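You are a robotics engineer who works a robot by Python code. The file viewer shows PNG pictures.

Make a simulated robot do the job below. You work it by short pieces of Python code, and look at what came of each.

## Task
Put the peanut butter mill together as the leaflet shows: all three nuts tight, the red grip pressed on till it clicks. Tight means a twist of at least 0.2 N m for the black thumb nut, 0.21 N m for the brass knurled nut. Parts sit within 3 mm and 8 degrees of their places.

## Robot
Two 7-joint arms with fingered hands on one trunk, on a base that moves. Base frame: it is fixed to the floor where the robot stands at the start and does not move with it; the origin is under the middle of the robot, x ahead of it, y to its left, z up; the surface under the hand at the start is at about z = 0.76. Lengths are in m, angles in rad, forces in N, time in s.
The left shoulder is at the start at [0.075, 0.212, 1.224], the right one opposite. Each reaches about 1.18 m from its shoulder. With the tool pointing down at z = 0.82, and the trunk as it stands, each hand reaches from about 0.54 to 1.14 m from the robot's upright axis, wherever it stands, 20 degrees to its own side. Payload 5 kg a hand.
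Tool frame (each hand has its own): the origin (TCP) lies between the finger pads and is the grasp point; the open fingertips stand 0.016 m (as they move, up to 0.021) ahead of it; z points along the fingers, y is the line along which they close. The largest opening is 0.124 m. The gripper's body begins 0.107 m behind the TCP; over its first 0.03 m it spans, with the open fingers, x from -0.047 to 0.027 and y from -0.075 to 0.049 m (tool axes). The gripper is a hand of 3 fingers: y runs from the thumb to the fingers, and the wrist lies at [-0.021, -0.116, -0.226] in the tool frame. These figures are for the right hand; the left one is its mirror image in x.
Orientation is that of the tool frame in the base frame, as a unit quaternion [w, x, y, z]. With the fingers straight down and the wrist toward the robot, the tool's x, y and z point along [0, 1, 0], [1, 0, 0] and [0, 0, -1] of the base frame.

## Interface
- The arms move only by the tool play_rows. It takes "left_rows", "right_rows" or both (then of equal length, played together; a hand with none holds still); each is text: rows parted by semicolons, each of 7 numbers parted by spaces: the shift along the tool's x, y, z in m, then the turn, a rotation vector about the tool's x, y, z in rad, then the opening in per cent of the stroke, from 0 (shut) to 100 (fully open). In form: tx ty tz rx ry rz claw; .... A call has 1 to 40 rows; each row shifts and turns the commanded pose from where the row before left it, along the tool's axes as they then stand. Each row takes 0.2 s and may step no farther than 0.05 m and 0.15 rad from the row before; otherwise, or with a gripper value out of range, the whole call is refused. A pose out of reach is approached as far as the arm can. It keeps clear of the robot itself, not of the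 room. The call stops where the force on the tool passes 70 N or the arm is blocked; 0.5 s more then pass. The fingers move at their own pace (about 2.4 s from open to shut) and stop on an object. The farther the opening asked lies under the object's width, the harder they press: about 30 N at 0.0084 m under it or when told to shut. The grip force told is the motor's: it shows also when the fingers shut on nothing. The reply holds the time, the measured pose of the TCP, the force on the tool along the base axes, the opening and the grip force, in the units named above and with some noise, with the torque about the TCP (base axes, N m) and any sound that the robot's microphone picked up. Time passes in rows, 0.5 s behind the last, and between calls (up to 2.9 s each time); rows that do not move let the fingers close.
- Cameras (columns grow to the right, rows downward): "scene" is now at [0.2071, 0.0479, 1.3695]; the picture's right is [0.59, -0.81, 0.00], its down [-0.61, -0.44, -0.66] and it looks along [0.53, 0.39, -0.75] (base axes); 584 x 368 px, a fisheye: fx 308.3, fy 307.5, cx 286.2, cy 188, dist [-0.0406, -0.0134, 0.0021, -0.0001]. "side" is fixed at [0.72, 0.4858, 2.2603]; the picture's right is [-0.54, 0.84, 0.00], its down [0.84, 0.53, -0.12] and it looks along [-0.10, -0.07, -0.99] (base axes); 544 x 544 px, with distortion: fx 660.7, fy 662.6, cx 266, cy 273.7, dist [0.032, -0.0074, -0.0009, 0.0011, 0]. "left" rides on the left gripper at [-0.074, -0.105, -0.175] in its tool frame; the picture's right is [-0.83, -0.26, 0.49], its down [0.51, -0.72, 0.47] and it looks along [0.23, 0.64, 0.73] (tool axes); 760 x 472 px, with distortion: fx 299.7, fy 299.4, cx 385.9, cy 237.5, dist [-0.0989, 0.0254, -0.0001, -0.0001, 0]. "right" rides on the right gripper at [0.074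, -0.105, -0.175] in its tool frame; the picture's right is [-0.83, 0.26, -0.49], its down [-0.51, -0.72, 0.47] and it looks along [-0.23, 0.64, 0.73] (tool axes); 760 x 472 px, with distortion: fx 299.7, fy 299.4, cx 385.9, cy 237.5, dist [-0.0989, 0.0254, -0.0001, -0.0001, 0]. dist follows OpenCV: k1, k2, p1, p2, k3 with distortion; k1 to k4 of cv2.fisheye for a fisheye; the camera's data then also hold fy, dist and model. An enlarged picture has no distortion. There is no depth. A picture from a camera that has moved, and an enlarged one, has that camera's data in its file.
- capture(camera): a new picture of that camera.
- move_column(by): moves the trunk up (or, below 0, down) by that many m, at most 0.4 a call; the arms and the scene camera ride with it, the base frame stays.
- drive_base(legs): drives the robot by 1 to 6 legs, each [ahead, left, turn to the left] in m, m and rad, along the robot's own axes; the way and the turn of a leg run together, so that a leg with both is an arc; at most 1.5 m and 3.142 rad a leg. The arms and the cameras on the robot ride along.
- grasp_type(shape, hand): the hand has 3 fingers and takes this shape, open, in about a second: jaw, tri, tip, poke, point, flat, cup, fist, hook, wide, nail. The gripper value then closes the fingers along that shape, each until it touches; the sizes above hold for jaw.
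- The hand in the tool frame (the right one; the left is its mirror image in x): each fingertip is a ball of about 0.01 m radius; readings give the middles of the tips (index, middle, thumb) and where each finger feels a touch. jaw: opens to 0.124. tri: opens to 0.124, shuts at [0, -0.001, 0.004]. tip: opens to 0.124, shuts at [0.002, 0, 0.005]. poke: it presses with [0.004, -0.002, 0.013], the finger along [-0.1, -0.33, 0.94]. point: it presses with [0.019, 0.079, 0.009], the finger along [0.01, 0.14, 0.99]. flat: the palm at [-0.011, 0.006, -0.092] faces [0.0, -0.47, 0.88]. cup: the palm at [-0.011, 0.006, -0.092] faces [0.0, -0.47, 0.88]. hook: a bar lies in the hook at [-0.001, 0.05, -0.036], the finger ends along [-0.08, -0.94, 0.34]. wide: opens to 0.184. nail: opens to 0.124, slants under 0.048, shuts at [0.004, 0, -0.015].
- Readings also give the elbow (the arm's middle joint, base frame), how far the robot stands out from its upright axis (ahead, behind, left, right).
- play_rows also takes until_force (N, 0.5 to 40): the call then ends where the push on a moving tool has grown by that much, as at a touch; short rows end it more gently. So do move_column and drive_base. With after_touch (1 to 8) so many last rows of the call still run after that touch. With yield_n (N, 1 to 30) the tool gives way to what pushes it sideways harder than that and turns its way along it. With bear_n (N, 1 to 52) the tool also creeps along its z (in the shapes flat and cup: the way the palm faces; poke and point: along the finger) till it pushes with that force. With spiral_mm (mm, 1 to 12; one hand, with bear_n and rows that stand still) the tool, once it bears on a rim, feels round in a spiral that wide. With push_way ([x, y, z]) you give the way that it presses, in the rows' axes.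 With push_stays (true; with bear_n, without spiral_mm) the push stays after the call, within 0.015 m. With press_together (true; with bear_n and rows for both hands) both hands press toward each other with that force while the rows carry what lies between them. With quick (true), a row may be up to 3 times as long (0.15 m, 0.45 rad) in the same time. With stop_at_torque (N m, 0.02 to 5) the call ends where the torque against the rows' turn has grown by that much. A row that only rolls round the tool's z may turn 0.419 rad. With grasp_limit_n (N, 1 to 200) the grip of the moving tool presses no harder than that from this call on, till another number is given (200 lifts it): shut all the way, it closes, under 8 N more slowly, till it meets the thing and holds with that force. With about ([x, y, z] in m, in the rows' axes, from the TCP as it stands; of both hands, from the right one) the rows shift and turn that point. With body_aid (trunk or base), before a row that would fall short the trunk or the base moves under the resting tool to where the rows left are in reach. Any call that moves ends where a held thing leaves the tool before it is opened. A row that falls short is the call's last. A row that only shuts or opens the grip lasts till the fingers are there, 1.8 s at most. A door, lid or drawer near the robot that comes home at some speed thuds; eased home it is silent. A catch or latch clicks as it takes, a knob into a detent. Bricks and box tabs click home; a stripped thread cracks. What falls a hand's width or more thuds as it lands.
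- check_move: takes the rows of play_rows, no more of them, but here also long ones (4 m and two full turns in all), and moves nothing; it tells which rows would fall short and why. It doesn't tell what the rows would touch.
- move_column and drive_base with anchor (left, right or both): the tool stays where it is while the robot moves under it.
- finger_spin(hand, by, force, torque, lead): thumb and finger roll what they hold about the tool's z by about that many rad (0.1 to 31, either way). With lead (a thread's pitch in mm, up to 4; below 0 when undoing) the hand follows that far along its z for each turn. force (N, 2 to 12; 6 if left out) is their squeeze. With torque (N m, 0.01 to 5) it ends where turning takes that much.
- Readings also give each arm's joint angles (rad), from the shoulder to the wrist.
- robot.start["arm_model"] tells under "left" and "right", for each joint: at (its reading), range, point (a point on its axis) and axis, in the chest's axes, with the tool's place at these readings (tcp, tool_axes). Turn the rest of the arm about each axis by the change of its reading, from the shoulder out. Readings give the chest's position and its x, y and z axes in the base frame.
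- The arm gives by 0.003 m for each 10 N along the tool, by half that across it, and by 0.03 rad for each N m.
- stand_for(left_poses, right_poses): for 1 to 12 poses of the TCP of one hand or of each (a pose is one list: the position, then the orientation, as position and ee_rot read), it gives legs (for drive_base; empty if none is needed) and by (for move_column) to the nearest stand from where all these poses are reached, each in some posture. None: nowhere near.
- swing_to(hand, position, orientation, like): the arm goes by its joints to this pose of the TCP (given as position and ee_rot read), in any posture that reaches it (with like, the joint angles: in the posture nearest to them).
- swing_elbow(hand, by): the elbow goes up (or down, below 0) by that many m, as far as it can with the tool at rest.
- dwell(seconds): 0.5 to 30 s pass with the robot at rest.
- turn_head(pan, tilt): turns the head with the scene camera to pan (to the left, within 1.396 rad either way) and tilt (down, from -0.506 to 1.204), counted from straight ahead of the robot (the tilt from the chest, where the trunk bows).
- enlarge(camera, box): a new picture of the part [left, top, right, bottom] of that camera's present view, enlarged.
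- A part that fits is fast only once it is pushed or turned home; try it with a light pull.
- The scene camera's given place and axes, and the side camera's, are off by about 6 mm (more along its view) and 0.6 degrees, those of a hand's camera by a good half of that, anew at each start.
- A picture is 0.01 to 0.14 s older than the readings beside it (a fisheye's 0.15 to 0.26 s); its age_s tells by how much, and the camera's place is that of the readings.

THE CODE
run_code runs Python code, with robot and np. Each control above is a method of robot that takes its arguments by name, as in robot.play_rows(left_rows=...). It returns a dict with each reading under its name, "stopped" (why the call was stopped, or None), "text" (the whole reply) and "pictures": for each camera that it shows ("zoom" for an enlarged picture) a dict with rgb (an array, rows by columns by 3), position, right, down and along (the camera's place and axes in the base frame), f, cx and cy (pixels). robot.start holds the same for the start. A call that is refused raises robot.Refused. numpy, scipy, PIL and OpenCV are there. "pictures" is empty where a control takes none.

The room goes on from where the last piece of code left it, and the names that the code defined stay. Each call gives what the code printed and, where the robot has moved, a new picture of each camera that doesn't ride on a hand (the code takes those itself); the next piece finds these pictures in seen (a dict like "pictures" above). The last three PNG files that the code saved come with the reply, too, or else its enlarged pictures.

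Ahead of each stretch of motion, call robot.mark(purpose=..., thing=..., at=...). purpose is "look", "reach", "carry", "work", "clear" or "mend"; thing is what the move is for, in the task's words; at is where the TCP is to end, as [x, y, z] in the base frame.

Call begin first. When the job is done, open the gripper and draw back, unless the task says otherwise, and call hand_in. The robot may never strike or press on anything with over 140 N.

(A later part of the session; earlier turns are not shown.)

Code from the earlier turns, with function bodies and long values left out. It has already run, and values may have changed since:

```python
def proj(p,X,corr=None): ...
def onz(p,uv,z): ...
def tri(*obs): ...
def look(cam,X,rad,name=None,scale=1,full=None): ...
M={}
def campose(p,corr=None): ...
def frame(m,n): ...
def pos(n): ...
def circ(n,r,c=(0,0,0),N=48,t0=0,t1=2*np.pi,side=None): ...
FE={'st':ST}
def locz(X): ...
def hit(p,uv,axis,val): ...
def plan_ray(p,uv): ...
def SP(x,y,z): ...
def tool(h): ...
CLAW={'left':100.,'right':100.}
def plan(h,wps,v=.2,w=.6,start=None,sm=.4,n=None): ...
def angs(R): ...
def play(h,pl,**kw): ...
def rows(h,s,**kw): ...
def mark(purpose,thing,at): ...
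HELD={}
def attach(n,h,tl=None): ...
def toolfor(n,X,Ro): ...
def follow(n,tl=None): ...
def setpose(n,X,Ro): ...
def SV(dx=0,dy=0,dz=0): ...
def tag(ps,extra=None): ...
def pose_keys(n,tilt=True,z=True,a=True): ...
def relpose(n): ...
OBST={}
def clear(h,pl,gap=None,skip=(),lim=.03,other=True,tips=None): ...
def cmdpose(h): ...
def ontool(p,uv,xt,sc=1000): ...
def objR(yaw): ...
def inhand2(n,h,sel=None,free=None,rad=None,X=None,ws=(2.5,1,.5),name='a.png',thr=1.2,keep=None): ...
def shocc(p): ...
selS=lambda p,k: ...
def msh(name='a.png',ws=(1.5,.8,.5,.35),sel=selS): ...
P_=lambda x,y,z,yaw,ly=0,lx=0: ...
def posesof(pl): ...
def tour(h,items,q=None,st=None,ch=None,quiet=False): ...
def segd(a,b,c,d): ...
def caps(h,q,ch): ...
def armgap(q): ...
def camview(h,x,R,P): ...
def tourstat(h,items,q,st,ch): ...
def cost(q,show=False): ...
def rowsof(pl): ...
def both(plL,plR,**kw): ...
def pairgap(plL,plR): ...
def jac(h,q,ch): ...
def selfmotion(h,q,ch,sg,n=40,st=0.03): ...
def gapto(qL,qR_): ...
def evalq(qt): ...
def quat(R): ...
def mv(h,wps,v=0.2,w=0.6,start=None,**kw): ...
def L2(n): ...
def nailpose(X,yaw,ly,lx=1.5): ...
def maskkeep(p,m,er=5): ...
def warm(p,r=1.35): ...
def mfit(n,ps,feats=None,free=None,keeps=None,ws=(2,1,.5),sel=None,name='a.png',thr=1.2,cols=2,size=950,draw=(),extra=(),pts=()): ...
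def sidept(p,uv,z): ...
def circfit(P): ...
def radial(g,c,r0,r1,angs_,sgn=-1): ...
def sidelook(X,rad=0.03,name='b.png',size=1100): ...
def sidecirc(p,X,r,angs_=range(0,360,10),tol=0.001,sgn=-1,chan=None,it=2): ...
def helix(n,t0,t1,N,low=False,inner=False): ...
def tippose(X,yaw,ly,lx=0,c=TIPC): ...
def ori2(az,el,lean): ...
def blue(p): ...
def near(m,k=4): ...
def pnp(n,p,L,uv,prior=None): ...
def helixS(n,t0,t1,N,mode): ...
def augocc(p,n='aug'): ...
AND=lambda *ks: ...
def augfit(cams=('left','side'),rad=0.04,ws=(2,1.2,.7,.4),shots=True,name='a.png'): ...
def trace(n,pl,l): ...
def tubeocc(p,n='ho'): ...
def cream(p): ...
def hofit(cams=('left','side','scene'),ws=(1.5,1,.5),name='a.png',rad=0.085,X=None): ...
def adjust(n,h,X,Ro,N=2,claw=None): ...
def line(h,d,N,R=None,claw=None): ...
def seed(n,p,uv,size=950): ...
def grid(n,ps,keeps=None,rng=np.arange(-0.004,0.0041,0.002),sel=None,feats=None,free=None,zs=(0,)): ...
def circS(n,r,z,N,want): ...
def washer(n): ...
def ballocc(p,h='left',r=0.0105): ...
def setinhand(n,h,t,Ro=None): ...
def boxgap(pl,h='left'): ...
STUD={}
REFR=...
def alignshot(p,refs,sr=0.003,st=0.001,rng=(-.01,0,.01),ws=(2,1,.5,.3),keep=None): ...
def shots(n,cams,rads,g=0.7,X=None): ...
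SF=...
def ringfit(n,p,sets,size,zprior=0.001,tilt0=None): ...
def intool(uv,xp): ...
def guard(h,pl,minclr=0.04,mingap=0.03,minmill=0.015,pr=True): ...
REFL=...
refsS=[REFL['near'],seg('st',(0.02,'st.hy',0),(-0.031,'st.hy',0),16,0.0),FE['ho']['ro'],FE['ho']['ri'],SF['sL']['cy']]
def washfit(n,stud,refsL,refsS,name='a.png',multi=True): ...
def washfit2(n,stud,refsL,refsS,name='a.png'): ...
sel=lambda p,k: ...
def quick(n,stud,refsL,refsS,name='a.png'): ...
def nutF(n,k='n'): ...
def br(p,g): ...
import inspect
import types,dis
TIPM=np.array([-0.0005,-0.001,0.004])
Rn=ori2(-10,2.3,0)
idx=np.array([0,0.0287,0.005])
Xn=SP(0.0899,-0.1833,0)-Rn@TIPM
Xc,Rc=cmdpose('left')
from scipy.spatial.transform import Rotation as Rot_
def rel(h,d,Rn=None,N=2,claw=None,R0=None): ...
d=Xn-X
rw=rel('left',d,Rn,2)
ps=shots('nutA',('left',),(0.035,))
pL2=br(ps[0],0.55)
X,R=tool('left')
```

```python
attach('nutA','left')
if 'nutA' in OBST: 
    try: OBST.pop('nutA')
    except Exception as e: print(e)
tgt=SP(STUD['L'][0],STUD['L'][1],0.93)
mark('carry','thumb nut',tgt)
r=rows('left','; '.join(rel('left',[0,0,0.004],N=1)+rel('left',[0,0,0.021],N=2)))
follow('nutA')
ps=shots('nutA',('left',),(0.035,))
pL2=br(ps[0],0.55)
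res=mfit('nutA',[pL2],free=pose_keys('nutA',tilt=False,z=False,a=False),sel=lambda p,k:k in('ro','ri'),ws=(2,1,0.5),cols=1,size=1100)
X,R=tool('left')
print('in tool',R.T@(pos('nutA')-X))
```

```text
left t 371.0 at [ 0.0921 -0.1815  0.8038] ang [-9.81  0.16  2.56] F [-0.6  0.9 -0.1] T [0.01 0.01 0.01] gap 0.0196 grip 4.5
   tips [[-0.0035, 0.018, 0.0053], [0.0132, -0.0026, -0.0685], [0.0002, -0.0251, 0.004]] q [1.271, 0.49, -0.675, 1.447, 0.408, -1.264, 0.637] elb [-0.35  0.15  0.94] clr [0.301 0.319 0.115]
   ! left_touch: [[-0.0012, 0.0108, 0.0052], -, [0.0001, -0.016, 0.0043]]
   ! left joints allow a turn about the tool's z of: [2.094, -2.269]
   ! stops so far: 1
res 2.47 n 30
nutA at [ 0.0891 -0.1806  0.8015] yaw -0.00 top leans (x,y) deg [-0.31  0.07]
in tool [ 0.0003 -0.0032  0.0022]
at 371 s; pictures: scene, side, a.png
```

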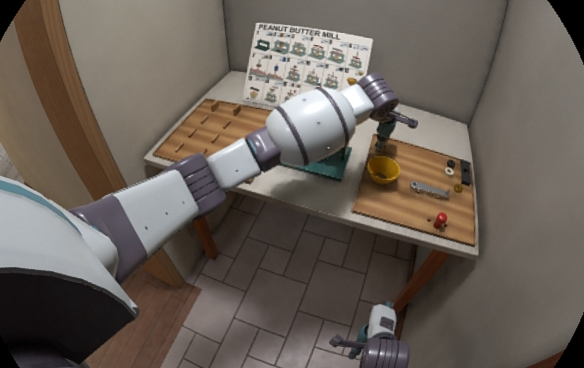

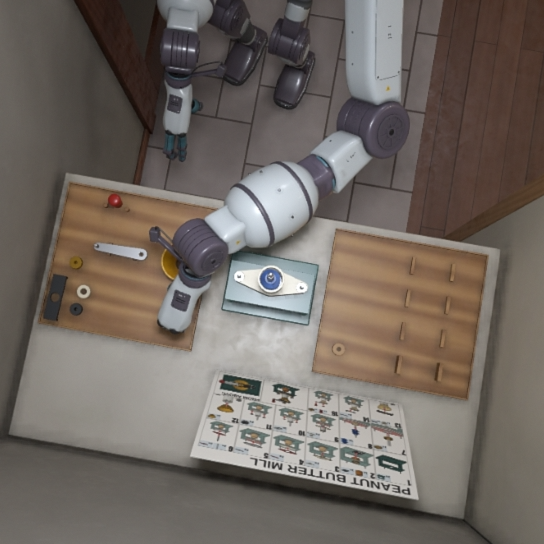

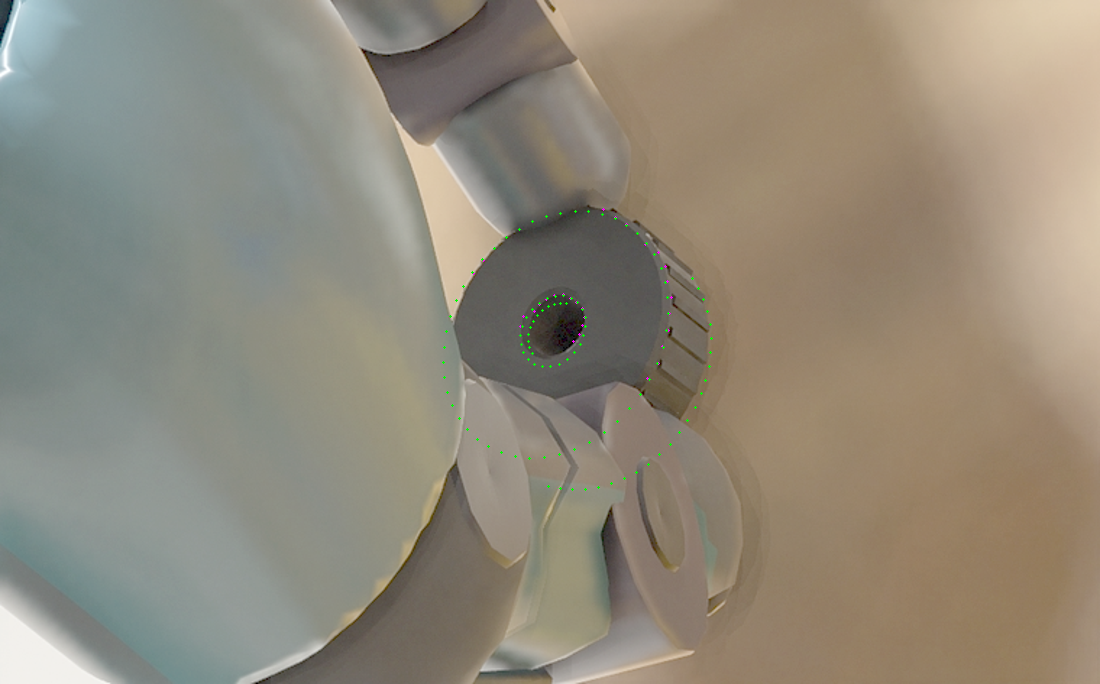

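```python
print(CLAW); print(r['text'].split('right_position')[0]); print(r['text'].split('right_elbow')[1])
p=look('left',pos('nutA'),0.022)
p=tag([p])[0] if 'shot' not in p else p
from PIL import Image
im=br(p,0.5)['rgb']; Image.fromarray(im.astype(np.uint8)).resize((1520,944),Image.LANCZOS).save('a.png')
pN=p
```

```text
{'left': 0.0, 'right': 100.0}
t: 371.0
left_position: [0.7532, 0.2816, 0.8055]
left_ee_rot: [0.015, 0.621, 0.784, 0.017]
left_contact_force: [-0.9, 0.6, -0.1]
left_ft_torque: [0.01, 0.01, 0.01]
left_finger_gap: 0.0196
left_grasp_force: 4.5
left_shape: tip
left_fingertips: [[-0.0035, 0.018, 0.0053], [0.0132, -0.0026, -0.0685], [0.0002, -0.0251, 0.004]]
left_touch: [[-0.0012, 0.0108, 0.0052], -, [0.0001, -0.016, 0.0043]]
left_joint angles: [1.271, 0.49, -0.675, 1.447, 0.408, -1.264, 0.637]
left_elbow: [0.2159, 0.4161, 0.9365]

: [-0.1296, -0.2767, 0.7565]
left joints allow a turn about the tool's z of: [2.094, -2.269]
trunk travel left (down, up): [-0.419, 0.144]
robot x, y, heading: [-0.1234, -0.0494, 0.139]
stands out: [0.963, 0.264, 0.513, 0.301]
chest position: [-0.0657, -0.0423, 1.2336]
chest axes: [[0.8722, 0.1187, -0.4744], [-0.1349, 0.9909, 0.0], [0.4701, 0.064, 0.8803]]
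head pan, tilt: [0.627, 0.853]
stops so far: 1
at 371 s; pictures: a.png
```

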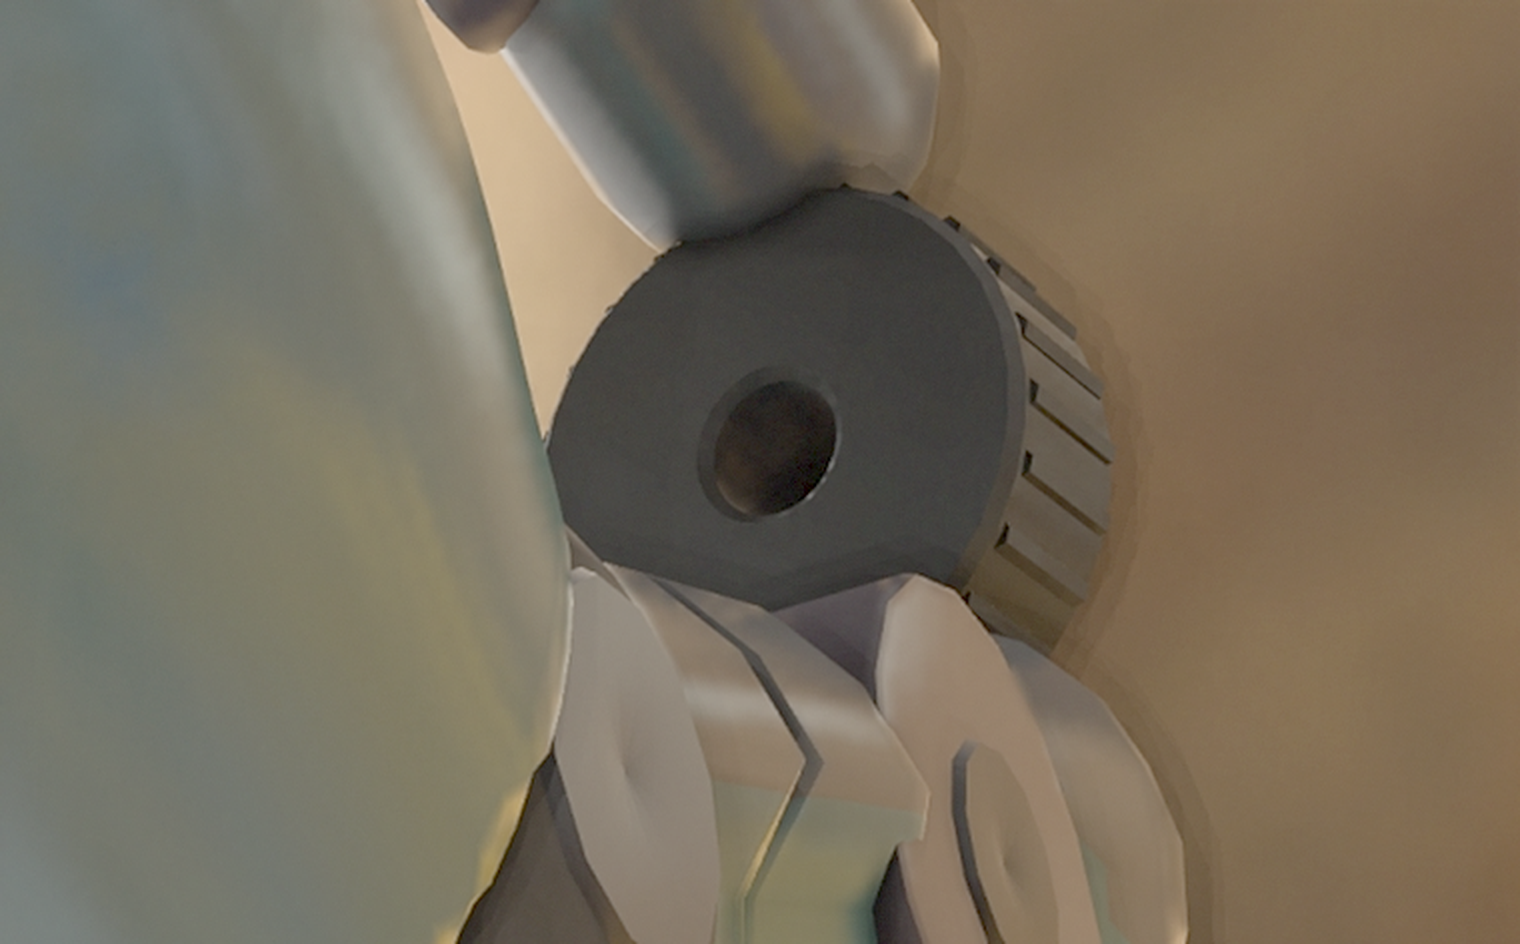

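```python
from scipy.optimize import least_squares
def ray(p,uv):
    C,Rc=None,None
    A=onz(p,uv,0.0); B=onz(p,uv,0.5)
    d=(A-B)/np.linalg.norm(A-B)
    return B,d
def axisR(tx,ty):
    return Rot_.from_rotvec([tx,ty,0]).as_matrix()
def ringres(p,c,Rm,r,z,uvs):
    out=[]
    t=np.linspace(0,2*np.pi,721)
    P=c+ (np.c_[r*np.cos(t),r*np.sin(t),np.full_like(t,z)])@Rm.T
    U=proj(p,P)
    cen=proj(p,(c+Rm@np.array([0,0,z]))[None])[0]
    for uv in uvs:
        dd=np.linalg.norm(U-uv,axis=1); i=dd.argmin()
        tg=U[min(i+1,720)]-U[max(i-1,0)]; tg/=np.linalg.norm(tg); nn=np.array([-tg[1],tg[0]])
        if nn@(U[i]-cen)<0: nn=-nn
        out.append((uv-U[i])@nn)
    return out
def lineres(p,c,Rm,A,B):
    # direction residual of an image segment to the axis direction
    o,d=ray(p,A); s=(c-o)@d; P=o+s*d
    U=proj(p,np.array([P,P-Rm[:,2]*0.007]))
    v=U[1]-U[0]; v/=np.linalg.norm(v); w=np.array(B)-np.array(A)
    return v[0]*w[1]-v[1]*w[0]
sc=0.5
rimI=np.array([(870,197),(930,225),(975,270),(1000,330),(1008,400),(1000,470),(975,535)])*sc   # inner edge of chamfer
rimO=np.array([(900,197),(950,228),(995,275),(1020,345),(1026,420),(1012,505),(975,580),(640,275),(600,322),(570,380),(550,440)])*sc
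boreO=np.array([(775,367),(735,385),(705,425),(697,465),(712,505),(750,521),(795,508),(830,468),(842,425),(820,381)])*sc
kn=[((1022,321),(1100,394)),((1034,393),(1110,460)),((1028,468),(1108,528)),((1004,541),(1085,598))]
c0=pos('nutA')
def f(x):
    c=c0+x[:3]*1e-3; Rm=axisR(x[3],x[4])
    return np.r_[ringres(pN,c,Rm,x[5]*1e-3,0,rimI),ringres(pN,c,Rm,0.0139,-0.0005,rimO),ringres(pN,c,Rm,x[6]*1e-3,0,boreO),[lineres(pN,c,Rm,np.array(a)*sc,np.array(b)*sc) for a,b in kn],x[2]/1.5]
s=least_squares(f,[0,0,0,0,0,13.3,3.8],diff_step=None,x_scale=[1,1,1,.05,.05,1,1],jac='3-point')
print(np.round(s.x,3),np.round(s.fun,1))
c=c0+s.x[:3]*1e-3; Rm=axisR(s.x[3],s.x[4]); X,R=tool('left')
print('in tool',R.T@(c-X),'axis in tool',R.T@Rm[:,2],'tilt deg',np.degrees(np.arccos(Rm[2,2])))
```

```text
Traceback (most recent call last):
  File "code258", line 4, in ray
    A=onz(p,uv,0.0); B=onz(p,uv,0.5)
  File "code258", line 4, in ray
    A=onz(p,uv,0.0); B=onz(p,uv,0.5)
  File "code258", line 4, in ray
    A=onz(p,uv,0.0); B=onz(p,uv,0.5)
RecursionError: maximum recursion depth exceeded
at 371 s; pictures: none, as the robot has not moved
```

```python
dis.dis(onz)
dis.dis(campose)
dis.dis(proj)
users=[k for k,v in globals().items() if isinstance(v,types.FunctionType) and any(n in v.__code__.co_names for n in ('ray','rel','axisR','ringres','lineres','src'))]
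print(users)
import gc
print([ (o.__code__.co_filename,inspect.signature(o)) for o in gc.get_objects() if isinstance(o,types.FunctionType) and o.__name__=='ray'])
```

```text
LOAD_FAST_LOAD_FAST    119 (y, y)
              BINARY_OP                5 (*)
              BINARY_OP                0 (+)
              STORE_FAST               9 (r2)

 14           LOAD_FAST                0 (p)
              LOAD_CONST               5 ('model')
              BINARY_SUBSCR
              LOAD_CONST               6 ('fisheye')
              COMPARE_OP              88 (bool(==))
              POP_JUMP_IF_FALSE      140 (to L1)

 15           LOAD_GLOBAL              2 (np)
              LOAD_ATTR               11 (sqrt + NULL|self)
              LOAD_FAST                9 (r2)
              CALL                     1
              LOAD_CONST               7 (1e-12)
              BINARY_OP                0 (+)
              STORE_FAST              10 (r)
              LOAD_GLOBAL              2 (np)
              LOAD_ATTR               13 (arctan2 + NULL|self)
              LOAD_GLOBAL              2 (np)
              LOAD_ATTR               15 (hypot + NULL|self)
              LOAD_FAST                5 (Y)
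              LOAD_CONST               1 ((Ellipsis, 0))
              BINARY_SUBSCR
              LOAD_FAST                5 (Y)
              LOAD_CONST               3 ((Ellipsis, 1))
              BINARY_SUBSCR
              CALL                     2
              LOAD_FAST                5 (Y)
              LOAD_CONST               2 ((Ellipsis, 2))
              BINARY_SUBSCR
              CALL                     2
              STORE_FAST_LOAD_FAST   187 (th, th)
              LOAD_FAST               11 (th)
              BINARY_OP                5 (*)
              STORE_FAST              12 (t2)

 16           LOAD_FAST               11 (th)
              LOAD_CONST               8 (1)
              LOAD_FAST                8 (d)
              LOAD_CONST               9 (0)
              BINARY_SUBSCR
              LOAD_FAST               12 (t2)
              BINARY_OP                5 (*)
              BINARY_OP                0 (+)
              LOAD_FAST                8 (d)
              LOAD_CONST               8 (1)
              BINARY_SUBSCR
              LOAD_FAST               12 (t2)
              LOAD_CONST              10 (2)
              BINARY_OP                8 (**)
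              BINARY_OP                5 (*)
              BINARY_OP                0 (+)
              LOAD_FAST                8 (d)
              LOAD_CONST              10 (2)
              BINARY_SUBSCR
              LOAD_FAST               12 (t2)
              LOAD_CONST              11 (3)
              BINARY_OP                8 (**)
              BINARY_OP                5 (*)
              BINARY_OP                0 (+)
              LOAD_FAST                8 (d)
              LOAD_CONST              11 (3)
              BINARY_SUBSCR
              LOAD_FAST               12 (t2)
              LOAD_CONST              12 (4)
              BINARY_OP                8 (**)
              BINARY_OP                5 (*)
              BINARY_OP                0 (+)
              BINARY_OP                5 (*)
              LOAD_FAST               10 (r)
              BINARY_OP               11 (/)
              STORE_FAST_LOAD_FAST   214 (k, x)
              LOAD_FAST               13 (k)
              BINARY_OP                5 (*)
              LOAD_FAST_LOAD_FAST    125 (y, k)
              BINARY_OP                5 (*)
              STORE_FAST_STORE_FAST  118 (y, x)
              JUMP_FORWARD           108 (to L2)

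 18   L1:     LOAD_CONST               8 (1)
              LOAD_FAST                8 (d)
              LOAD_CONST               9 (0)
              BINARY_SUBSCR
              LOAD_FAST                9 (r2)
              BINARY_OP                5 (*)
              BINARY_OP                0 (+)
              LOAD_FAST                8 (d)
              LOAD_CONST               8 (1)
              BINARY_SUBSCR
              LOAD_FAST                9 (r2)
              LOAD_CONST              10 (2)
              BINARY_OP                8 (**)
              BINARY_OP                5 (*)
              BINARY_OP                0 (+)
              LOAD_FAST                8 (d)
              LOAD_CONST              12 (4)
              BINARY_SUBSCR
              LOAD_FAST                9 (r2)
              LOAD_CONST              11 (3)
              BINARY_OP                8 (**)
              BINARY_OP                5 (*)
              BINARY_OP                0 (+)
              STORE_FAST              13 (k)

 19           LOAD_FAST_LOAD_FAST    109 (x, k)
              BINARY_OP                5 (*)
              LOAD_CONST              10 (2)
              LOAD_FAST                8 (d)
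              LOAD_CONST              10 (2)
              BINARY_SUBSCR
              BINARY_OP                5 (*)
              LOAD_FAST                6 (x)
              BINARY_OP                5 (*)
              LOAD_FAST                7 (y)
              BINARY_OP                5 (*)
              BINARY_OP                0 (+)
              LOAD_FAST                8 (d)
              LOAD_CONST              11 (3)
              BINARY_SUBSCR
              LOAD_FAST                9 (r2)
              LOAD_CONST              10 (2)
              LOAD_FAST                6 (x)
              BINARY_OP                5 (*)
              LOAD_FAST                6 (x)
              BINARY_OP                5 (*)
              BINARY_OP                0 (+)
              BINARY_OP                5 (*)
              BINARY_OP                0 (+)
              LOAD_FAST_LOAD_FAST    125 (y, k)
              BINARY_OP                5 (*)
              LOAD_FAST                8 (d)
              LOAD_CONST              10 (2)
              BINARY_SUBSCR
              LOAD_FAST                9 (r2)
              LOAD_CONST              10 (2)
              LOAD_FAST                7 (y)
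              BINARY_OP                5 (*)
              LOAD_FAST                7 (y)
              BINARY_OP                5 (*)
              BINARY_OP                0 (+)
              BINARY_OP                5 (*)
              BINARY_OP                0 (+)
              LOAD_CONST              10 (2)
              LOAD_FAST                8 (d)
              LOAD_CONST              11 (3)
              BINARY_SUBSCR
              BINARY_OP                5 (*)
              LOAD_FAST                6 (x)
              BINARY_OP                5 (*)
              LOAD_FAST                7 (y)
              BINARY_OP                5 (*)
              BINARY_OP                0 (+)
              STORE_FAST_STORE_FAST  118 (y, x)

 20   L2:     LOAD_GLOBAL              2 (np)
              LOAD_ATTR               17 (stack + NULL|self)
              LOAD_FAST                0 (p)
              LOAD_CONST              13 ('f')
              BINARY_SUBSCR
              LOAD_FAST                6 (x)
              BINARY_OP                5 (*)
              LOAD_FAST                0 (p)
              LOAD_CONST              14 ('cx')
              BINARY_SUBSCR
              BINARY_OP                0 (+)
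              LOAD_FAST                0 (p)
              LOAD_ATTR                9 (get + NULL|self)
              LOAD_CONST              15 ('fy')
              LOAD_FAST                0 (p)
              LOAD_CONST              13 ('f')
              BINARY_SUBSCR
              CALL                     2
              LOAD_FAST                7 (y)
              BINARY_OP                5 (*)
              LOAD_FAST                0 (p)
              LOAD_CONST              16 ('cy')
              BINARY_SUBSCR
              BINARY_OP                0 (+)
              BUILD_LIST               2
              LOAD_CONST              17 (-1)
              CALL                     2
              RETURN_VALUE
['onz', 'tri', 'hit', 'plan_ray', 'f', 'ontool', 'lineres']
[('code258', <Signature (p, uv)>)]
at 371 s; pictures: none, as the robot has not moved
```

```python
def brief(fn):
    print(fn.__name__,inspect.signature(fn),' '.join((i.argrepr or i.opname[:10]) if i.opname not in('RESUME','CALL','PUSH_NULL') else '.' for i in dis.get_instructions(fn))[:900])
for fn in [onz,tri,hit,plan_ray,ontool]: brief(fn)
print(' '.join((i.argrepr or i.opname[:10]) for i in dis.get_instructions(proj))[:600])
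o=campose(pN); print([np.shape(a) for a in o])
```

```text
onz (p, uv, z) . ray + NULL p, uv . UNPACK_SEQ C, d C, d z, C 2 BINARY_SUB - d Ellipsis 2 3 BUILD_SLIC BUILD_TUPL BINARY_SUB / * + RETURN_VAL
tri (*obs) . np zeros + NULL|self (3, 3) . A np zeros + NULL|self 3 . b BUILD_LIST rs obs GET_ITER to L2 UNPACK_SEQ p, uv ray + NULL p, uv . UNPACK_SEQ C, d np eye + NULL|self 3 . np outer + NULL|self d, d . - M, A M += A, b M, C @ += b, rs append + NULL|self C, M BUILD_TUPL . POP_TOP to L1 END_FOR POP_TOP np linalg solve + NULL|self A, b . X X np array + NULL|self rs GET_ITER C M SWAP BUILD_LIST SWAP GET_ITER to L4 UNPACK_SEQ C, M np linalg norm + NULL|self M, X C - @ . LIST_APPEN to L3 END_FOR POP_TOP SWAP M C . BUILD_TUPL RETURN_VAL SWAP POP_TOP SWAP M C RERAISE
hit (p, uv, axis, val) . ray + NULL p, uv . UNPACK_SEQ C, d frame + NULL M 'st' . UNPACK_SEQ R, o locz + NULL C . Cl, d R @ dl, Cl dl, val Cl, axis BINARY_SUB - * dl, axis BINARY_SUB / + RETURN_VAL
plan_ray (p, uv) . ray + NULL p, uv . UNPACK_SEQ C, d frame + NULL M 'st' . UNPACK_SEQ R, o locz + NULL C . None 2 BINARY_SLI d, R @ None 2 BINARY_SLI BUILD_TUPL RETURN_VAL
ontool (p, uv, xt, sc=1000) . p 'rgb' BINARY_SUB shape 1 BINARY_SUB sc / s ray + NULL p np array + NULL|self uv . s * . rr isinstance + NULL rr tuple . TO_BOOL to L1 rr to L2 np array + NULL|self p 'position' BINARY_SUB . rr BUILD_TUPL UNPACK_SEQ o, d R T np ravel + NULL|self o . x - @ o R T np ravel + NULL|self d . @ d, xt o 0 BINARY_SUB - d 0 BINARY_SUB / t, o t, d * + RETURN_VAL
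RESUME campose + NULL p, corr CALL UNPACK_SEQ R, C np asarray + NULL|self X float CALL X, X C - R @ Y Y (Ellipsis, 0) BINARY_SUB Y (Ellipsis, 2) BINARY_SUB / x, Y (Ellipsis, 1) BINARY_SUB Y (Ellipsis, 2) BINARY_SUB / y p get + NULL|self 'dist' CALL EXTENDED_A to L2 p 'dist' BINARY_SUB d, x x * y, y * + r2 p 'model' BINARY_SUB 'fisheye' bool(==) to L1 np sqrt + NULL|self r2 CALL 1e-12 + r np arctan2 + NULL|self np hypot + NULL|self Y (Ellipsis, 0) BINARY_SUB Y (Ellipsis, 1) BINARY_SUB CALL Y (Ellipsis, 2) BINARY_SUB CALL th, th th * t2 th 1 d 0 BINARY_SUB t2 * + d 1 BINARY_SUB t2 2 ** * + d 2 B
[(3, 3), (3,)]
at 371 s; pictures: none, as the robot has not moved
```

```python
import cv2
def ray(p,uv):
    R_,C=campose(p)
    uv=np.asarray(uv,float); sh=uv.shape[:-1]; u=uv.reshape(-1,2)
    K=np.array([[p['f'],0,p['cx']],[0,p.get('fy',p['f']),p['cy']],[0,0,1.]])
    if p.get('dist') is not None:
        D=np.array(p['dist'],float)
        if p['model']=='fisheye': xy=cv2.fisheye.undistortPoints(u[:,None].copy(),K,D)[:,0]
        else: xy=cv2.undistortPointsIter(u[:,None].copy(),K,D,None,None,(3,50,1e-9))[:,0]
    else: xy=(u-K[:2,2])/np.array([K[0,0],K[1,1]])
    d=np.c_[xy,np.ones(len(xy))]@R_.T
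    d/=np.linalg.norm(d,axis=1,keepdims=True)
    return C,d.reshape(*sh,3)
P=onz(pN,(300,200),0.8); print(proj(pN,P), proj(pN,onz(pN,[(10,20),(500,400)],0.8)))
s=least_squares(f,[0,0,0,0,0,13.3,3.8],x_scale=[1,1,1,.05,.05,1,1],jac='3-point')
print(np.round(s.x,3),np.round(s.fun,1))
c=c0+s.x[:3]*1e-3; Rm=axisR(s.x[3],s.x[4]); X,R=tool('left')
print('in tool',R.T@(c-X),'axis in tool',R.T@Rm[:,2],'tilt deg',np.degrees(np.arccos(Rm[2,2])))
```

```text
[300. 200.] [[ 10.  20.]
 [500. 400.]]
[ 3.238  2.233 -4.495 -0.017  0.011 13.23   4.014] [ 0.9  0.   0.3 -0.7 -0.8  0.2  0.  -0.2 -1.8 -0.3 -1.1 -0.1  2.1  2.1  0.1  0.2 -1.5 -2.4  0.7  1.1  1.   0.9  0.1 -1.5 -1.2 -0.7  0.6 -0.7  2.9  1.9 -1.3 -1.8 -3. ]
in tool [0.0018 0.0003 0.0069] axis in tool [ 0.0111  0.0589 -0.9982] tilt deg 1.1457997524460861
at 371 s; pictures: none, as the robot has not moved
```

```python
def f2(x):
    c=c0+x[:3]*1e-3; Rm=axisR(x[3],x[4]); l=R.T@(c-X)
    return np.r_[ringres(pN,c,Rm,x[5]*1e-3,0,rimI),ringres(pN,c,Rm,x[7]*1e-3,-0.0005,rimO),ringres(pN,c,Rm,x[6]*1e-3,0,boreO),[lineres(pN,c,Rm,np.array(a)*sc,np.array(b)*sc) for a,b in kn],(l[1]+0.0026)/0.0001]
s=least_squares(f2,[0,0,0,0,0,13.3,3.8,13.8],x_scale=[1,1,1,.05,.05,1,1,1],jac='3-point')
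print(np.round(s.x,3),np.round(s.fun,1))
c=c0+s.x[:3]*1e-3; Rm=axisR(s.x[3],s.x[4])
print('in tool',R.T@(c-X),'axis in tool',R.T@Rm[:,2],'tilt deg',np.degrees(np.arccos(Rm[2,2])))
for fn in [setinhand,toolfor,attach,follow,adjust,quick,setpose,nutF]: brief(fn)
print(HELD)
```

```text
[ 0.672 -0.394  0.313 -0.009  0.003 12.795  3.892 13.406] [ 1.   0.3  0.5 -0.6 -1.  -0.1 -0.3  0.4 -1.1  0.3 -0.7  0.   2.2  2.2 -0.   0.1 -1.4 -2.1  0.3  0.8  1.   1.1  0.8 -0.9 -1.1 -1.   0.2 -1.1  2.9  1.8 -1.3 -1.8 -0. ]
in tool [-0.0002 -0.0026  0.0019] axis in tool [ 0.0053  0.0494 -0.9988] tilt deg 0.5402834080830647
setinhand (n, h, t, Ro=None) . tool + NULL h . UNPACK_SEQ x, R setpose + NULL n, x R np array + NULL|self t float . @ + Ro to L1 frame + NULL M n . 0 BINARY_SUB to L2 Ro . POP_TOP attach + NULL n, h . POP_TOP None
toolfor (n, X, Ro) . HELD n BINARY_SUB UNPACK_SEQ h, Rr t, Ro Rr T @ R, X R, t @ - R BUILD_TUPL RETURN_VAL
attach (n, h, tl=None) . tl COPY TO_BOOL to L1 POP_TOP tool + NULL h . UNPACK_SEQ x, R frame + NULL M n . UNPACK_SEQ Ro, o h, R T Ro @ R T o, x - @ BUILD_TUPL HELD n STORE_SUBS None
follow (n, tl=None) . HELD n BINARY_SUB UNPACK_SEQ h, Rr t, tl COPY TO_BOOL to L1 POP_TOP tool + NULL h . UNPACK_SEQ x, R setpose + NULL n, x R, t @ + R, Rr @ . POP_TOP None
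adjust (n, h, X, Ro, N=2, claw=None) . tool + NULL h . UNPACK_SEQ x, R frame + NULL M n . UNPACK_SEQ Rn, o Ro, Rn T @ dR, X dR, x o - @ + x - d R T cv2 Rodrigues + NULL|self dR . 0 BINARY_SUB ravel + NULL|self . @ N / w BUILD_LIST out, R copy + NULL|self . Rc range + NULL N . GET_ITER to L4 i Rc T d @ N / t out append + NULL|self '%.5f %.5f %.5f %.5f %.5f %.5f %g' BUILD_LIST t LIST_EXTEN w LIST_EXTEN claw to L2 CLAW h BINARY_SUB to L3 claw LIST_APPEN INTRINSIC_LIST_TO_TUPLE % . POP_TOP Rc Rv + NULL w . @ Rc to L1 END_FOR POP_TOP out, dR R @ BUILD_TUPL RETURN_VAL
quick (n, stud, refsL, refsS, name='a.png') . shots + NULL n ('left',) (0.085, 0.014) 0.6 . pl_ shots + NULL n ('scene',) (0.04,) 0.6 . psn alignshot + NULL pl_ 0 BINARY_SUB refsL 0.002 0.002 . o1 alignshot + NULL psn 0 BINARY_SUB refsS 0.002 0.0005 . o2 print + NULL 'cam' locz + NULL campose + NULL pl_ 0 BINARY_SUB . 1 BINARY_SUB . . POP_TOP list + NULL FE n BINARY_SUB values + NULL|self . . None 2 BINARY_SLI list + NULL SF 's' stud + BINARY_SUB values + NULL|self . . + fs proj + NULL psn 0 BINARY_SUB pos + NULL n . None BINARY_SUB . 0 BINARY_SUB c sheet + NULL overlay + NULL pl_ 1 BINARY_SUB fs BUILD_LIST 1.25 . overlay + NULL psn 0 BINARY_SUB fs BUILD_LIST 7.0 int + NULL c 0 BINARY_SUB 65 - . int + NULL c 1 BINARY_SUB 50 - . int + NULL c 0 BINARY_SUB 65 + . int + NULL c 1 BINARY_SUB 80 + . BUILD_LIST . BUILD_LIST name 2 950 . POP_TOP pl_ 1 BINARY_SUB psn 0 BINARY_SUB BUILD_TUPL RETURN_VAL
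setpose (n, X, Ro) . map + NULL float X . UNPACK_SEQ M n '.x' + STORE_SUBS M n '.y' + STORE_SUBS M n '.z' + STORE_SUBS Ro None None BUILD_SLIC 2 BUILD_TUPL BINARY_SUB z np cross + NULL|self BUILD_LIST (0, 0, 1.0) LIST_EXTEN z . ax, ax np linalg norm + NULL|self ax . 1e-12 + / np arccos + NULL|self np clip + NULL|self z 2 BINARY_SUB -1 1 . . * tv Rv + NULL tv . T Ro @ Ry float + NULL np arctan2 + NULL|self Ry (1, 0) BINARY_SUB Ry (0, 0) BINARY_SUB . . M n '.a' + STORE_SUBS Ry T tv @ tl float + NULL tl 0 BINARY_SUB . float + NULL tl 1 BINARY_SUB . SWAP M n '.rx' + STORE_SUBS M n '.ry' + STORE_SUBS None
nutF (n, k='n') . circS + NULL n, k '.ro' + 0 48 0 . circS + NULL n, k '.ri' + 0 24 0 . circS + NULL n, k '.R' + k '.h' + 24 1 . circS + NULL n, k '.r' + k '.c' + 12 -1 . ('ro', 'ri', 'ob', 'ic') BUILD_CONS RETURN_VAL
{'dr': ('left', array([[ 0.8431,  0.1929,  0.502 ],
       [ 0.2216, -0.9751,  0.0026],
       [ 0.49  ,  0.109 , -0.8649]]), array([-0.0006, -0.0012,  0.0052])), 'jar': ('left', array([[-0.2695,  0.7413, -0.6147],
       [ 0.94  ,  0.3411, -0.0008],
       [ 0.2091, -0.5781, -0.7887]]), array([-0.0034,  0.0002, -0.0001])), 'A': ('left', array([[ 0.0005,  0.9898,  0.1424],
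       [ 0.9997, -0.0038,  0.023 ],
       [ 0.0233,  0.1423, -0.9895]]), array([0.005 , 0.0009, 0.0043])), 'B': ('left', array([[ 0.0108,  0.9999,  0.0084],
       [ 0.9999, -0.0107, -0.0087],
       [-0.0086,  0.0085, -0.9999]]), array([0.0073, 0.0005, 0.0047])), 'nutA': ('left', array([[ 0.1705,  0.9854, -0.0025],
       [ 0.9846, -0.1702,  0.0391],
       [ 0.0381, -0.0091, -0.9992]]), array([ 0.0004, -0.0028,  0.0022]))}
at 371 s; pictures: none, as the robot has not moved
```

```python
setinhand('nutA','left',(-0.0002,-0.0026,0.0019),Ro=objR(0) if False else frame(M,'nutA')[0])
relpose('nutA')
def nutF2(n):
    return {'ro':circ(n,0.0134,(0,0,-0.0005)),'ri':circ(n,0.0039,(0,0,0),24),'ob':circ(n,0.0134,(0,0,-0.009)),'bo':circ(n,0.0065,(0,0,-0.0142),24)}
FE['nutA']=nutF2('nutA'); FE['nutB']=nutF2('nutB')
tN=HELD['nutA'][2]
R1=ori2(-20,2.5,0.1)
Xa=SP(0.0002,0.066,0.9072+0.0142+0.005)-R1@tN
wps=[(SP(0.095,-0.165,0.90),ori2(-10,2.5,0)),(SP(0.075,-0.06,1.0),ori2(-12,2.5,0)),(SP(0.06,0.04,1.0),ori2(-18,2.5,0)),(Xa+np.array([0,0,0.035]),R1,{'v':0.12}),(Xa,R1,{'v':0.06})]
pl=plan('left',wps,v=0.18,w=0.5,start=cmdpose('left'))
print(len(pl[1]))
try:
    guard('left',pl)
except AssertionError as e: print('GUARD',e)
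print(clear('left',pl,gap=0.028)); print(boxgap(pl))
```

```text
nutA at [ 0.0896 -0.1812  0.8018] yaw -0.00 top leans (x,y) deg [-0.31  0.07]
18
guard: rows 18 clr [0.122 0.319 0.122] armgap 0.308 mill 0.036(row 2) margin 0.51(j6) err 0.0000 q [ 1.03  0.98 -0.33  1.83  0.9  -1.29  0.34]
clear: studL 13.3 mm (row 18), shaft 9.6 mm (row 9), stack 20.8 mm (row 18), hop 25.5 mm (row 1), aug 24.0 mm (row 18), tube 17.2 mm (row 18)
None
[np.float64(37.0), np.float64(-7.0)]
at 371 s; pictures: scene, side
```

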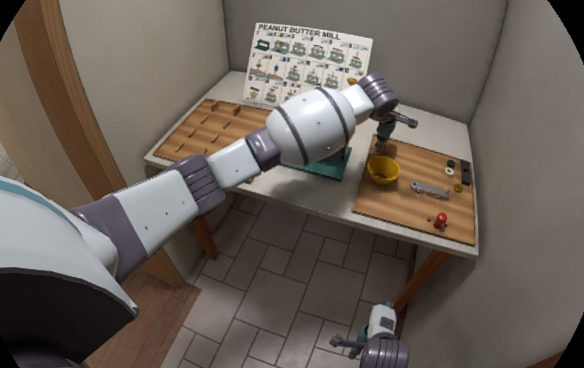

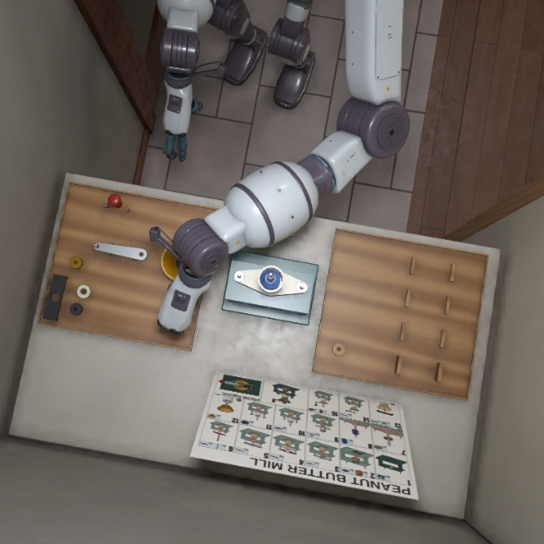

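```python
wps=[(SP(0.10,-0.165,0.90),ori2(-10,2.5,0)),(SP(0.10,-0.06,1.01),ori2(-12,2.5,0)),(SP(0.085,0.055,1.01),ori2(-18,2.5,0)),(Xa+SV(0.004,0.003,0.035),R1,{'v':0.12}),(Xa,R1,{'v':0.06})]
pl=plan('left',wps,v=0.18,w=0.5,start=cmdpose('left'))
guard('left',pl); clear('left',pl,gap=0.028); print(boxgap(pl)); brief(boxgap)
```

```text
guard: rows 20 clr [0.122 0.319 0.122] armgap 0.308 mill 0.035(row 2) margin 0.52(j6) err 0.0000 q [ 1.03  0.98 -0.33  1.83  0.9  -1.29  0.34]
clear: studL 13.3 mm (row 20), shaft 26.8 mm (row 20), stack 20.8 mm (row 20), hop 25.6 mm (row 1), aug 24.0 mm (row 20), tube 17.2 mm (row 20)
[np.float64(37.0), np.float64(1.9)]
boxgap (pl, h='left') . np arange + NULL|self 0.95 1.0217 0.004 . GET_ITER z SWAP BUILD_LIST SWAP GET_ITER to L5 z SP + NULL 0 0 z . z 1.004 bool(<) to L2 0.007 to L4 z 1.011 bool(<) to L3 0.005 to L4 0.003 BUILD_TUPL LIST_APPEN to L1 END_FOR POP_TOP P z BUILD_LIST out (((-0.027, -0.075, -0.137), (0.047, 0.049, -0.107)), ((-0.031, -0.083, -0.159), (0.037, 0.08, 0.0))) GET_ITER to L11 UNPACK_SEQ lo, hi 9 g pl 1 BINARY_SUB GET_ITER to L10 UNPACK_SEQ Xi, Qi c P GET_ITER to L9 UNPACK_SEQ X_, r_ Qi T X_, Xi - @ l min + NULL g np linalg norm + NULL|self np maximum + NULL|self 0 np maximum + NULL|self np array + NULL|self lo . l - l np array + NULL|self hi . - . . . r_ - . g to L8 END_FOR POP_TOP to L7 END_FOR POP_TOP out append + NULL|self round + NULL g 1000 * 1 . . POP_TOP to L6 END_FOR POP_TOP out RETURN_VAL SWAP POP_TOP SWAP z RERAISE
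at 371 s; pictures: scene, side
```

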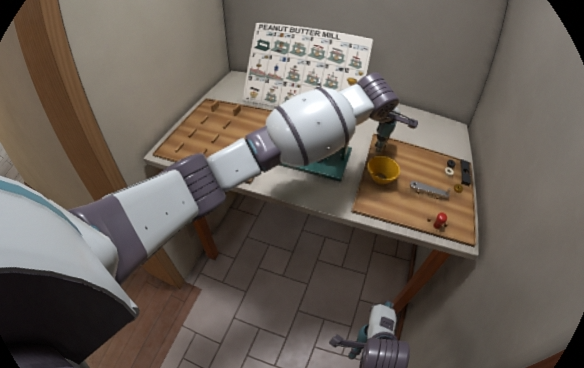

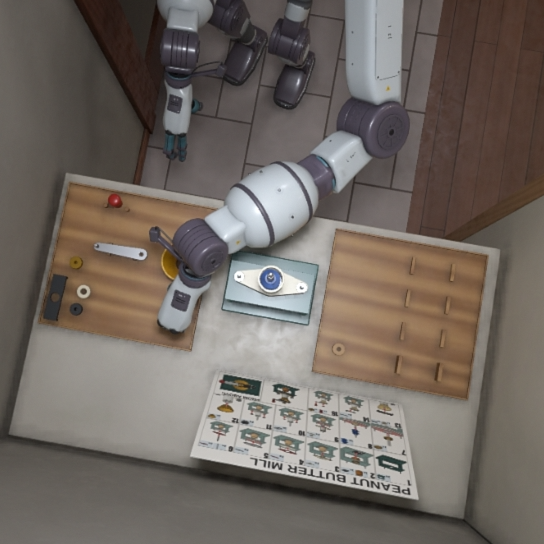

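```python
mark('carry','thumb nut',Xa)
r=play('left',pl)
follow('nutA'); relpose('nutA')
pa,psn=quick('nutA','L',REFL,refsS)
```

```text
left t 375.4 at [0.002  0.0664 0.9278] ang [-19.69   0.29   2.3 ] F [-1.3  0.9 -0.2] T [-0.05  0.    0.01] gap 0.0207 grip 4.8
   tips [[-0.0017, 0.018, 0.0055], [0.0126, -0.003, -0.0678], [0.0002, -0.0251, 0.004]] q [1.031, 0.986, -0.339, 1.833, 0.904, -1.286, 0.349] elb [-0.45  0.37  1.  ] clr [0.123 0.586 0.232]
   ! left_touch: [[-0.0009, 0.0107, 0.0049], -, [0.0013, -0.0154, 0.0036]]
   ! left joints allow a turn about the tool's z of: [3.316, -1.222]
   ! stops so far: 1
nutA at [-0.0005  0.067   0.9258] yaw -9.89 top leans (x,y) deg [-0.01  0.15]
Traceback (most recent call last):
  File "code265", line 4, in <module>
    pa,psn=quick('nutA','L',REFL,refsS)
           ~~~~~^^^^^^^^^^^^^^^^^^^^^^^
  File "code241", line 5, in quick
    o1=alignshot(pl_[0],refsL,0.002,0.002); o2=alignshot(psn[0],refsS,0.002,0.0005); print('cam',locz(campose(pl_[0])[1]))
  File "code224", line 11, in alignshot
    ob=[detect(p,f,w,1.2,keep) for f in refs]; e=solve(ob,lambda k:k in keys,it=3)
        ~~~~~~^^^^^^^^^^^^^^^^
TypeError: 'str' object is not callable
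at 375 s; pictures: scene, side, 3441_zoom.png, 3445_zoom.png, 3449_zoom.png
```

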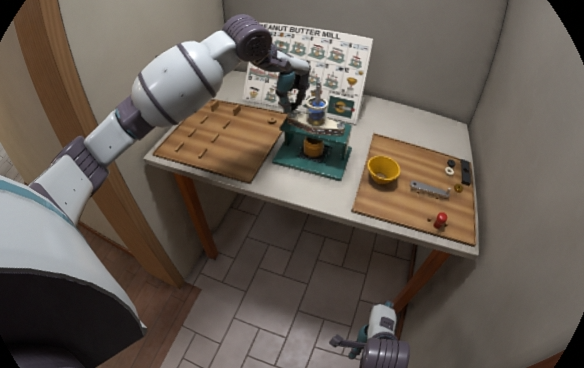

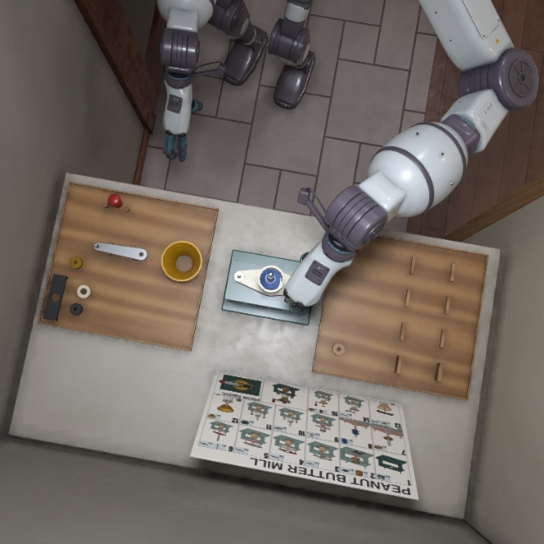

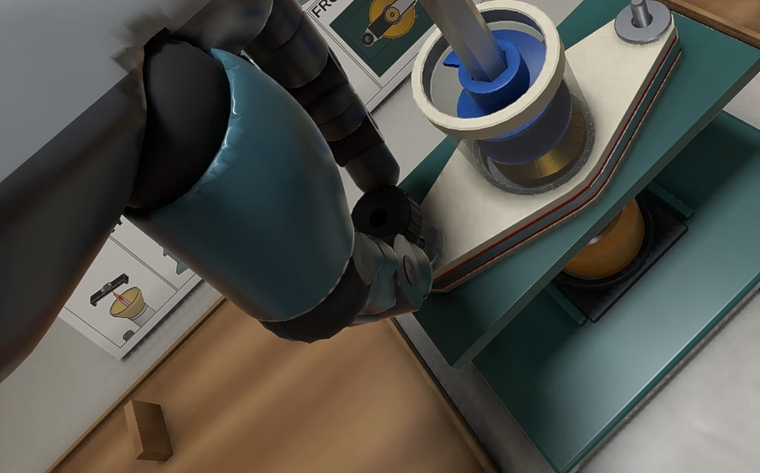

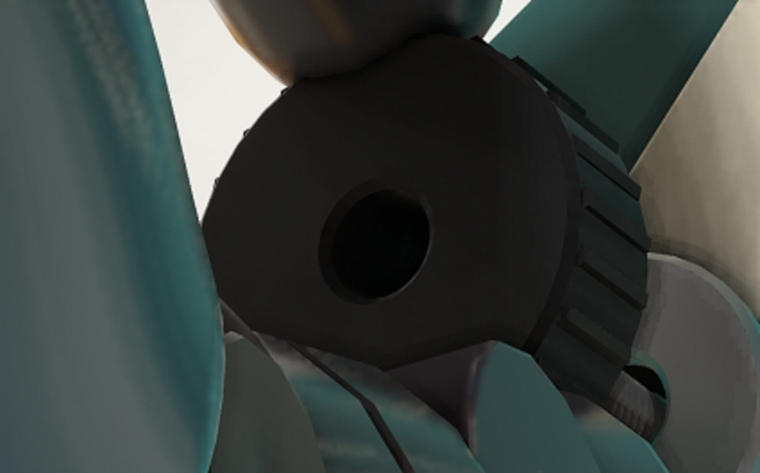

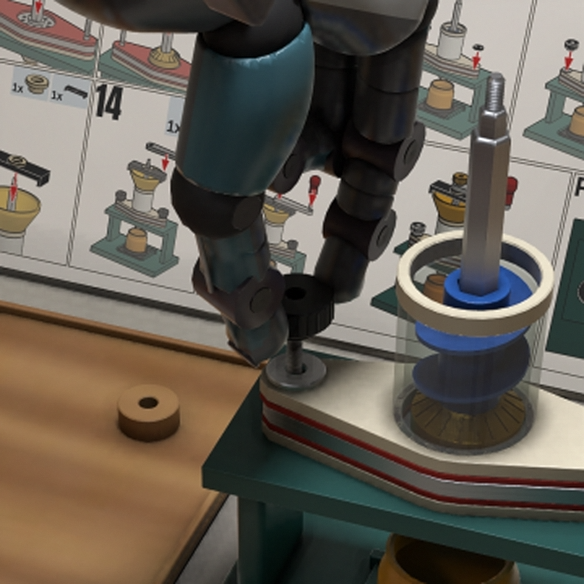

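```python
print(type(REFL),type(refsS),list(REFL.keys()) if isinstance(REFL,dict) else len(REFL), list(SF['sL'].keys()), type(REFR))
RL=list(REFL.values()) if isinstance(REFL,dict) else REFL
RS=list(refsS.values()) if isinstance(refsS,dict) else refsS
pa,psn=quick('nutA','L',RL,RS)
```

```text
<class 'dict'> <class 'list'> ['L', 'near', 'ro', 'ri', 'e3', 'e2'] ['top', 'ch', 'cy'] <class 'dict'>
align left support 139 of 175 [ 2.   1.9 -1.   0.4 -0.9  0.7] res 0.47
align scene support 91 of 174 [ 0.1 -0.1 -0.7 -0.1  0.1  0.7] res 1.32
cam [-0.1278  0.039   1.0987]
at 375 s; pictures: a.png
```

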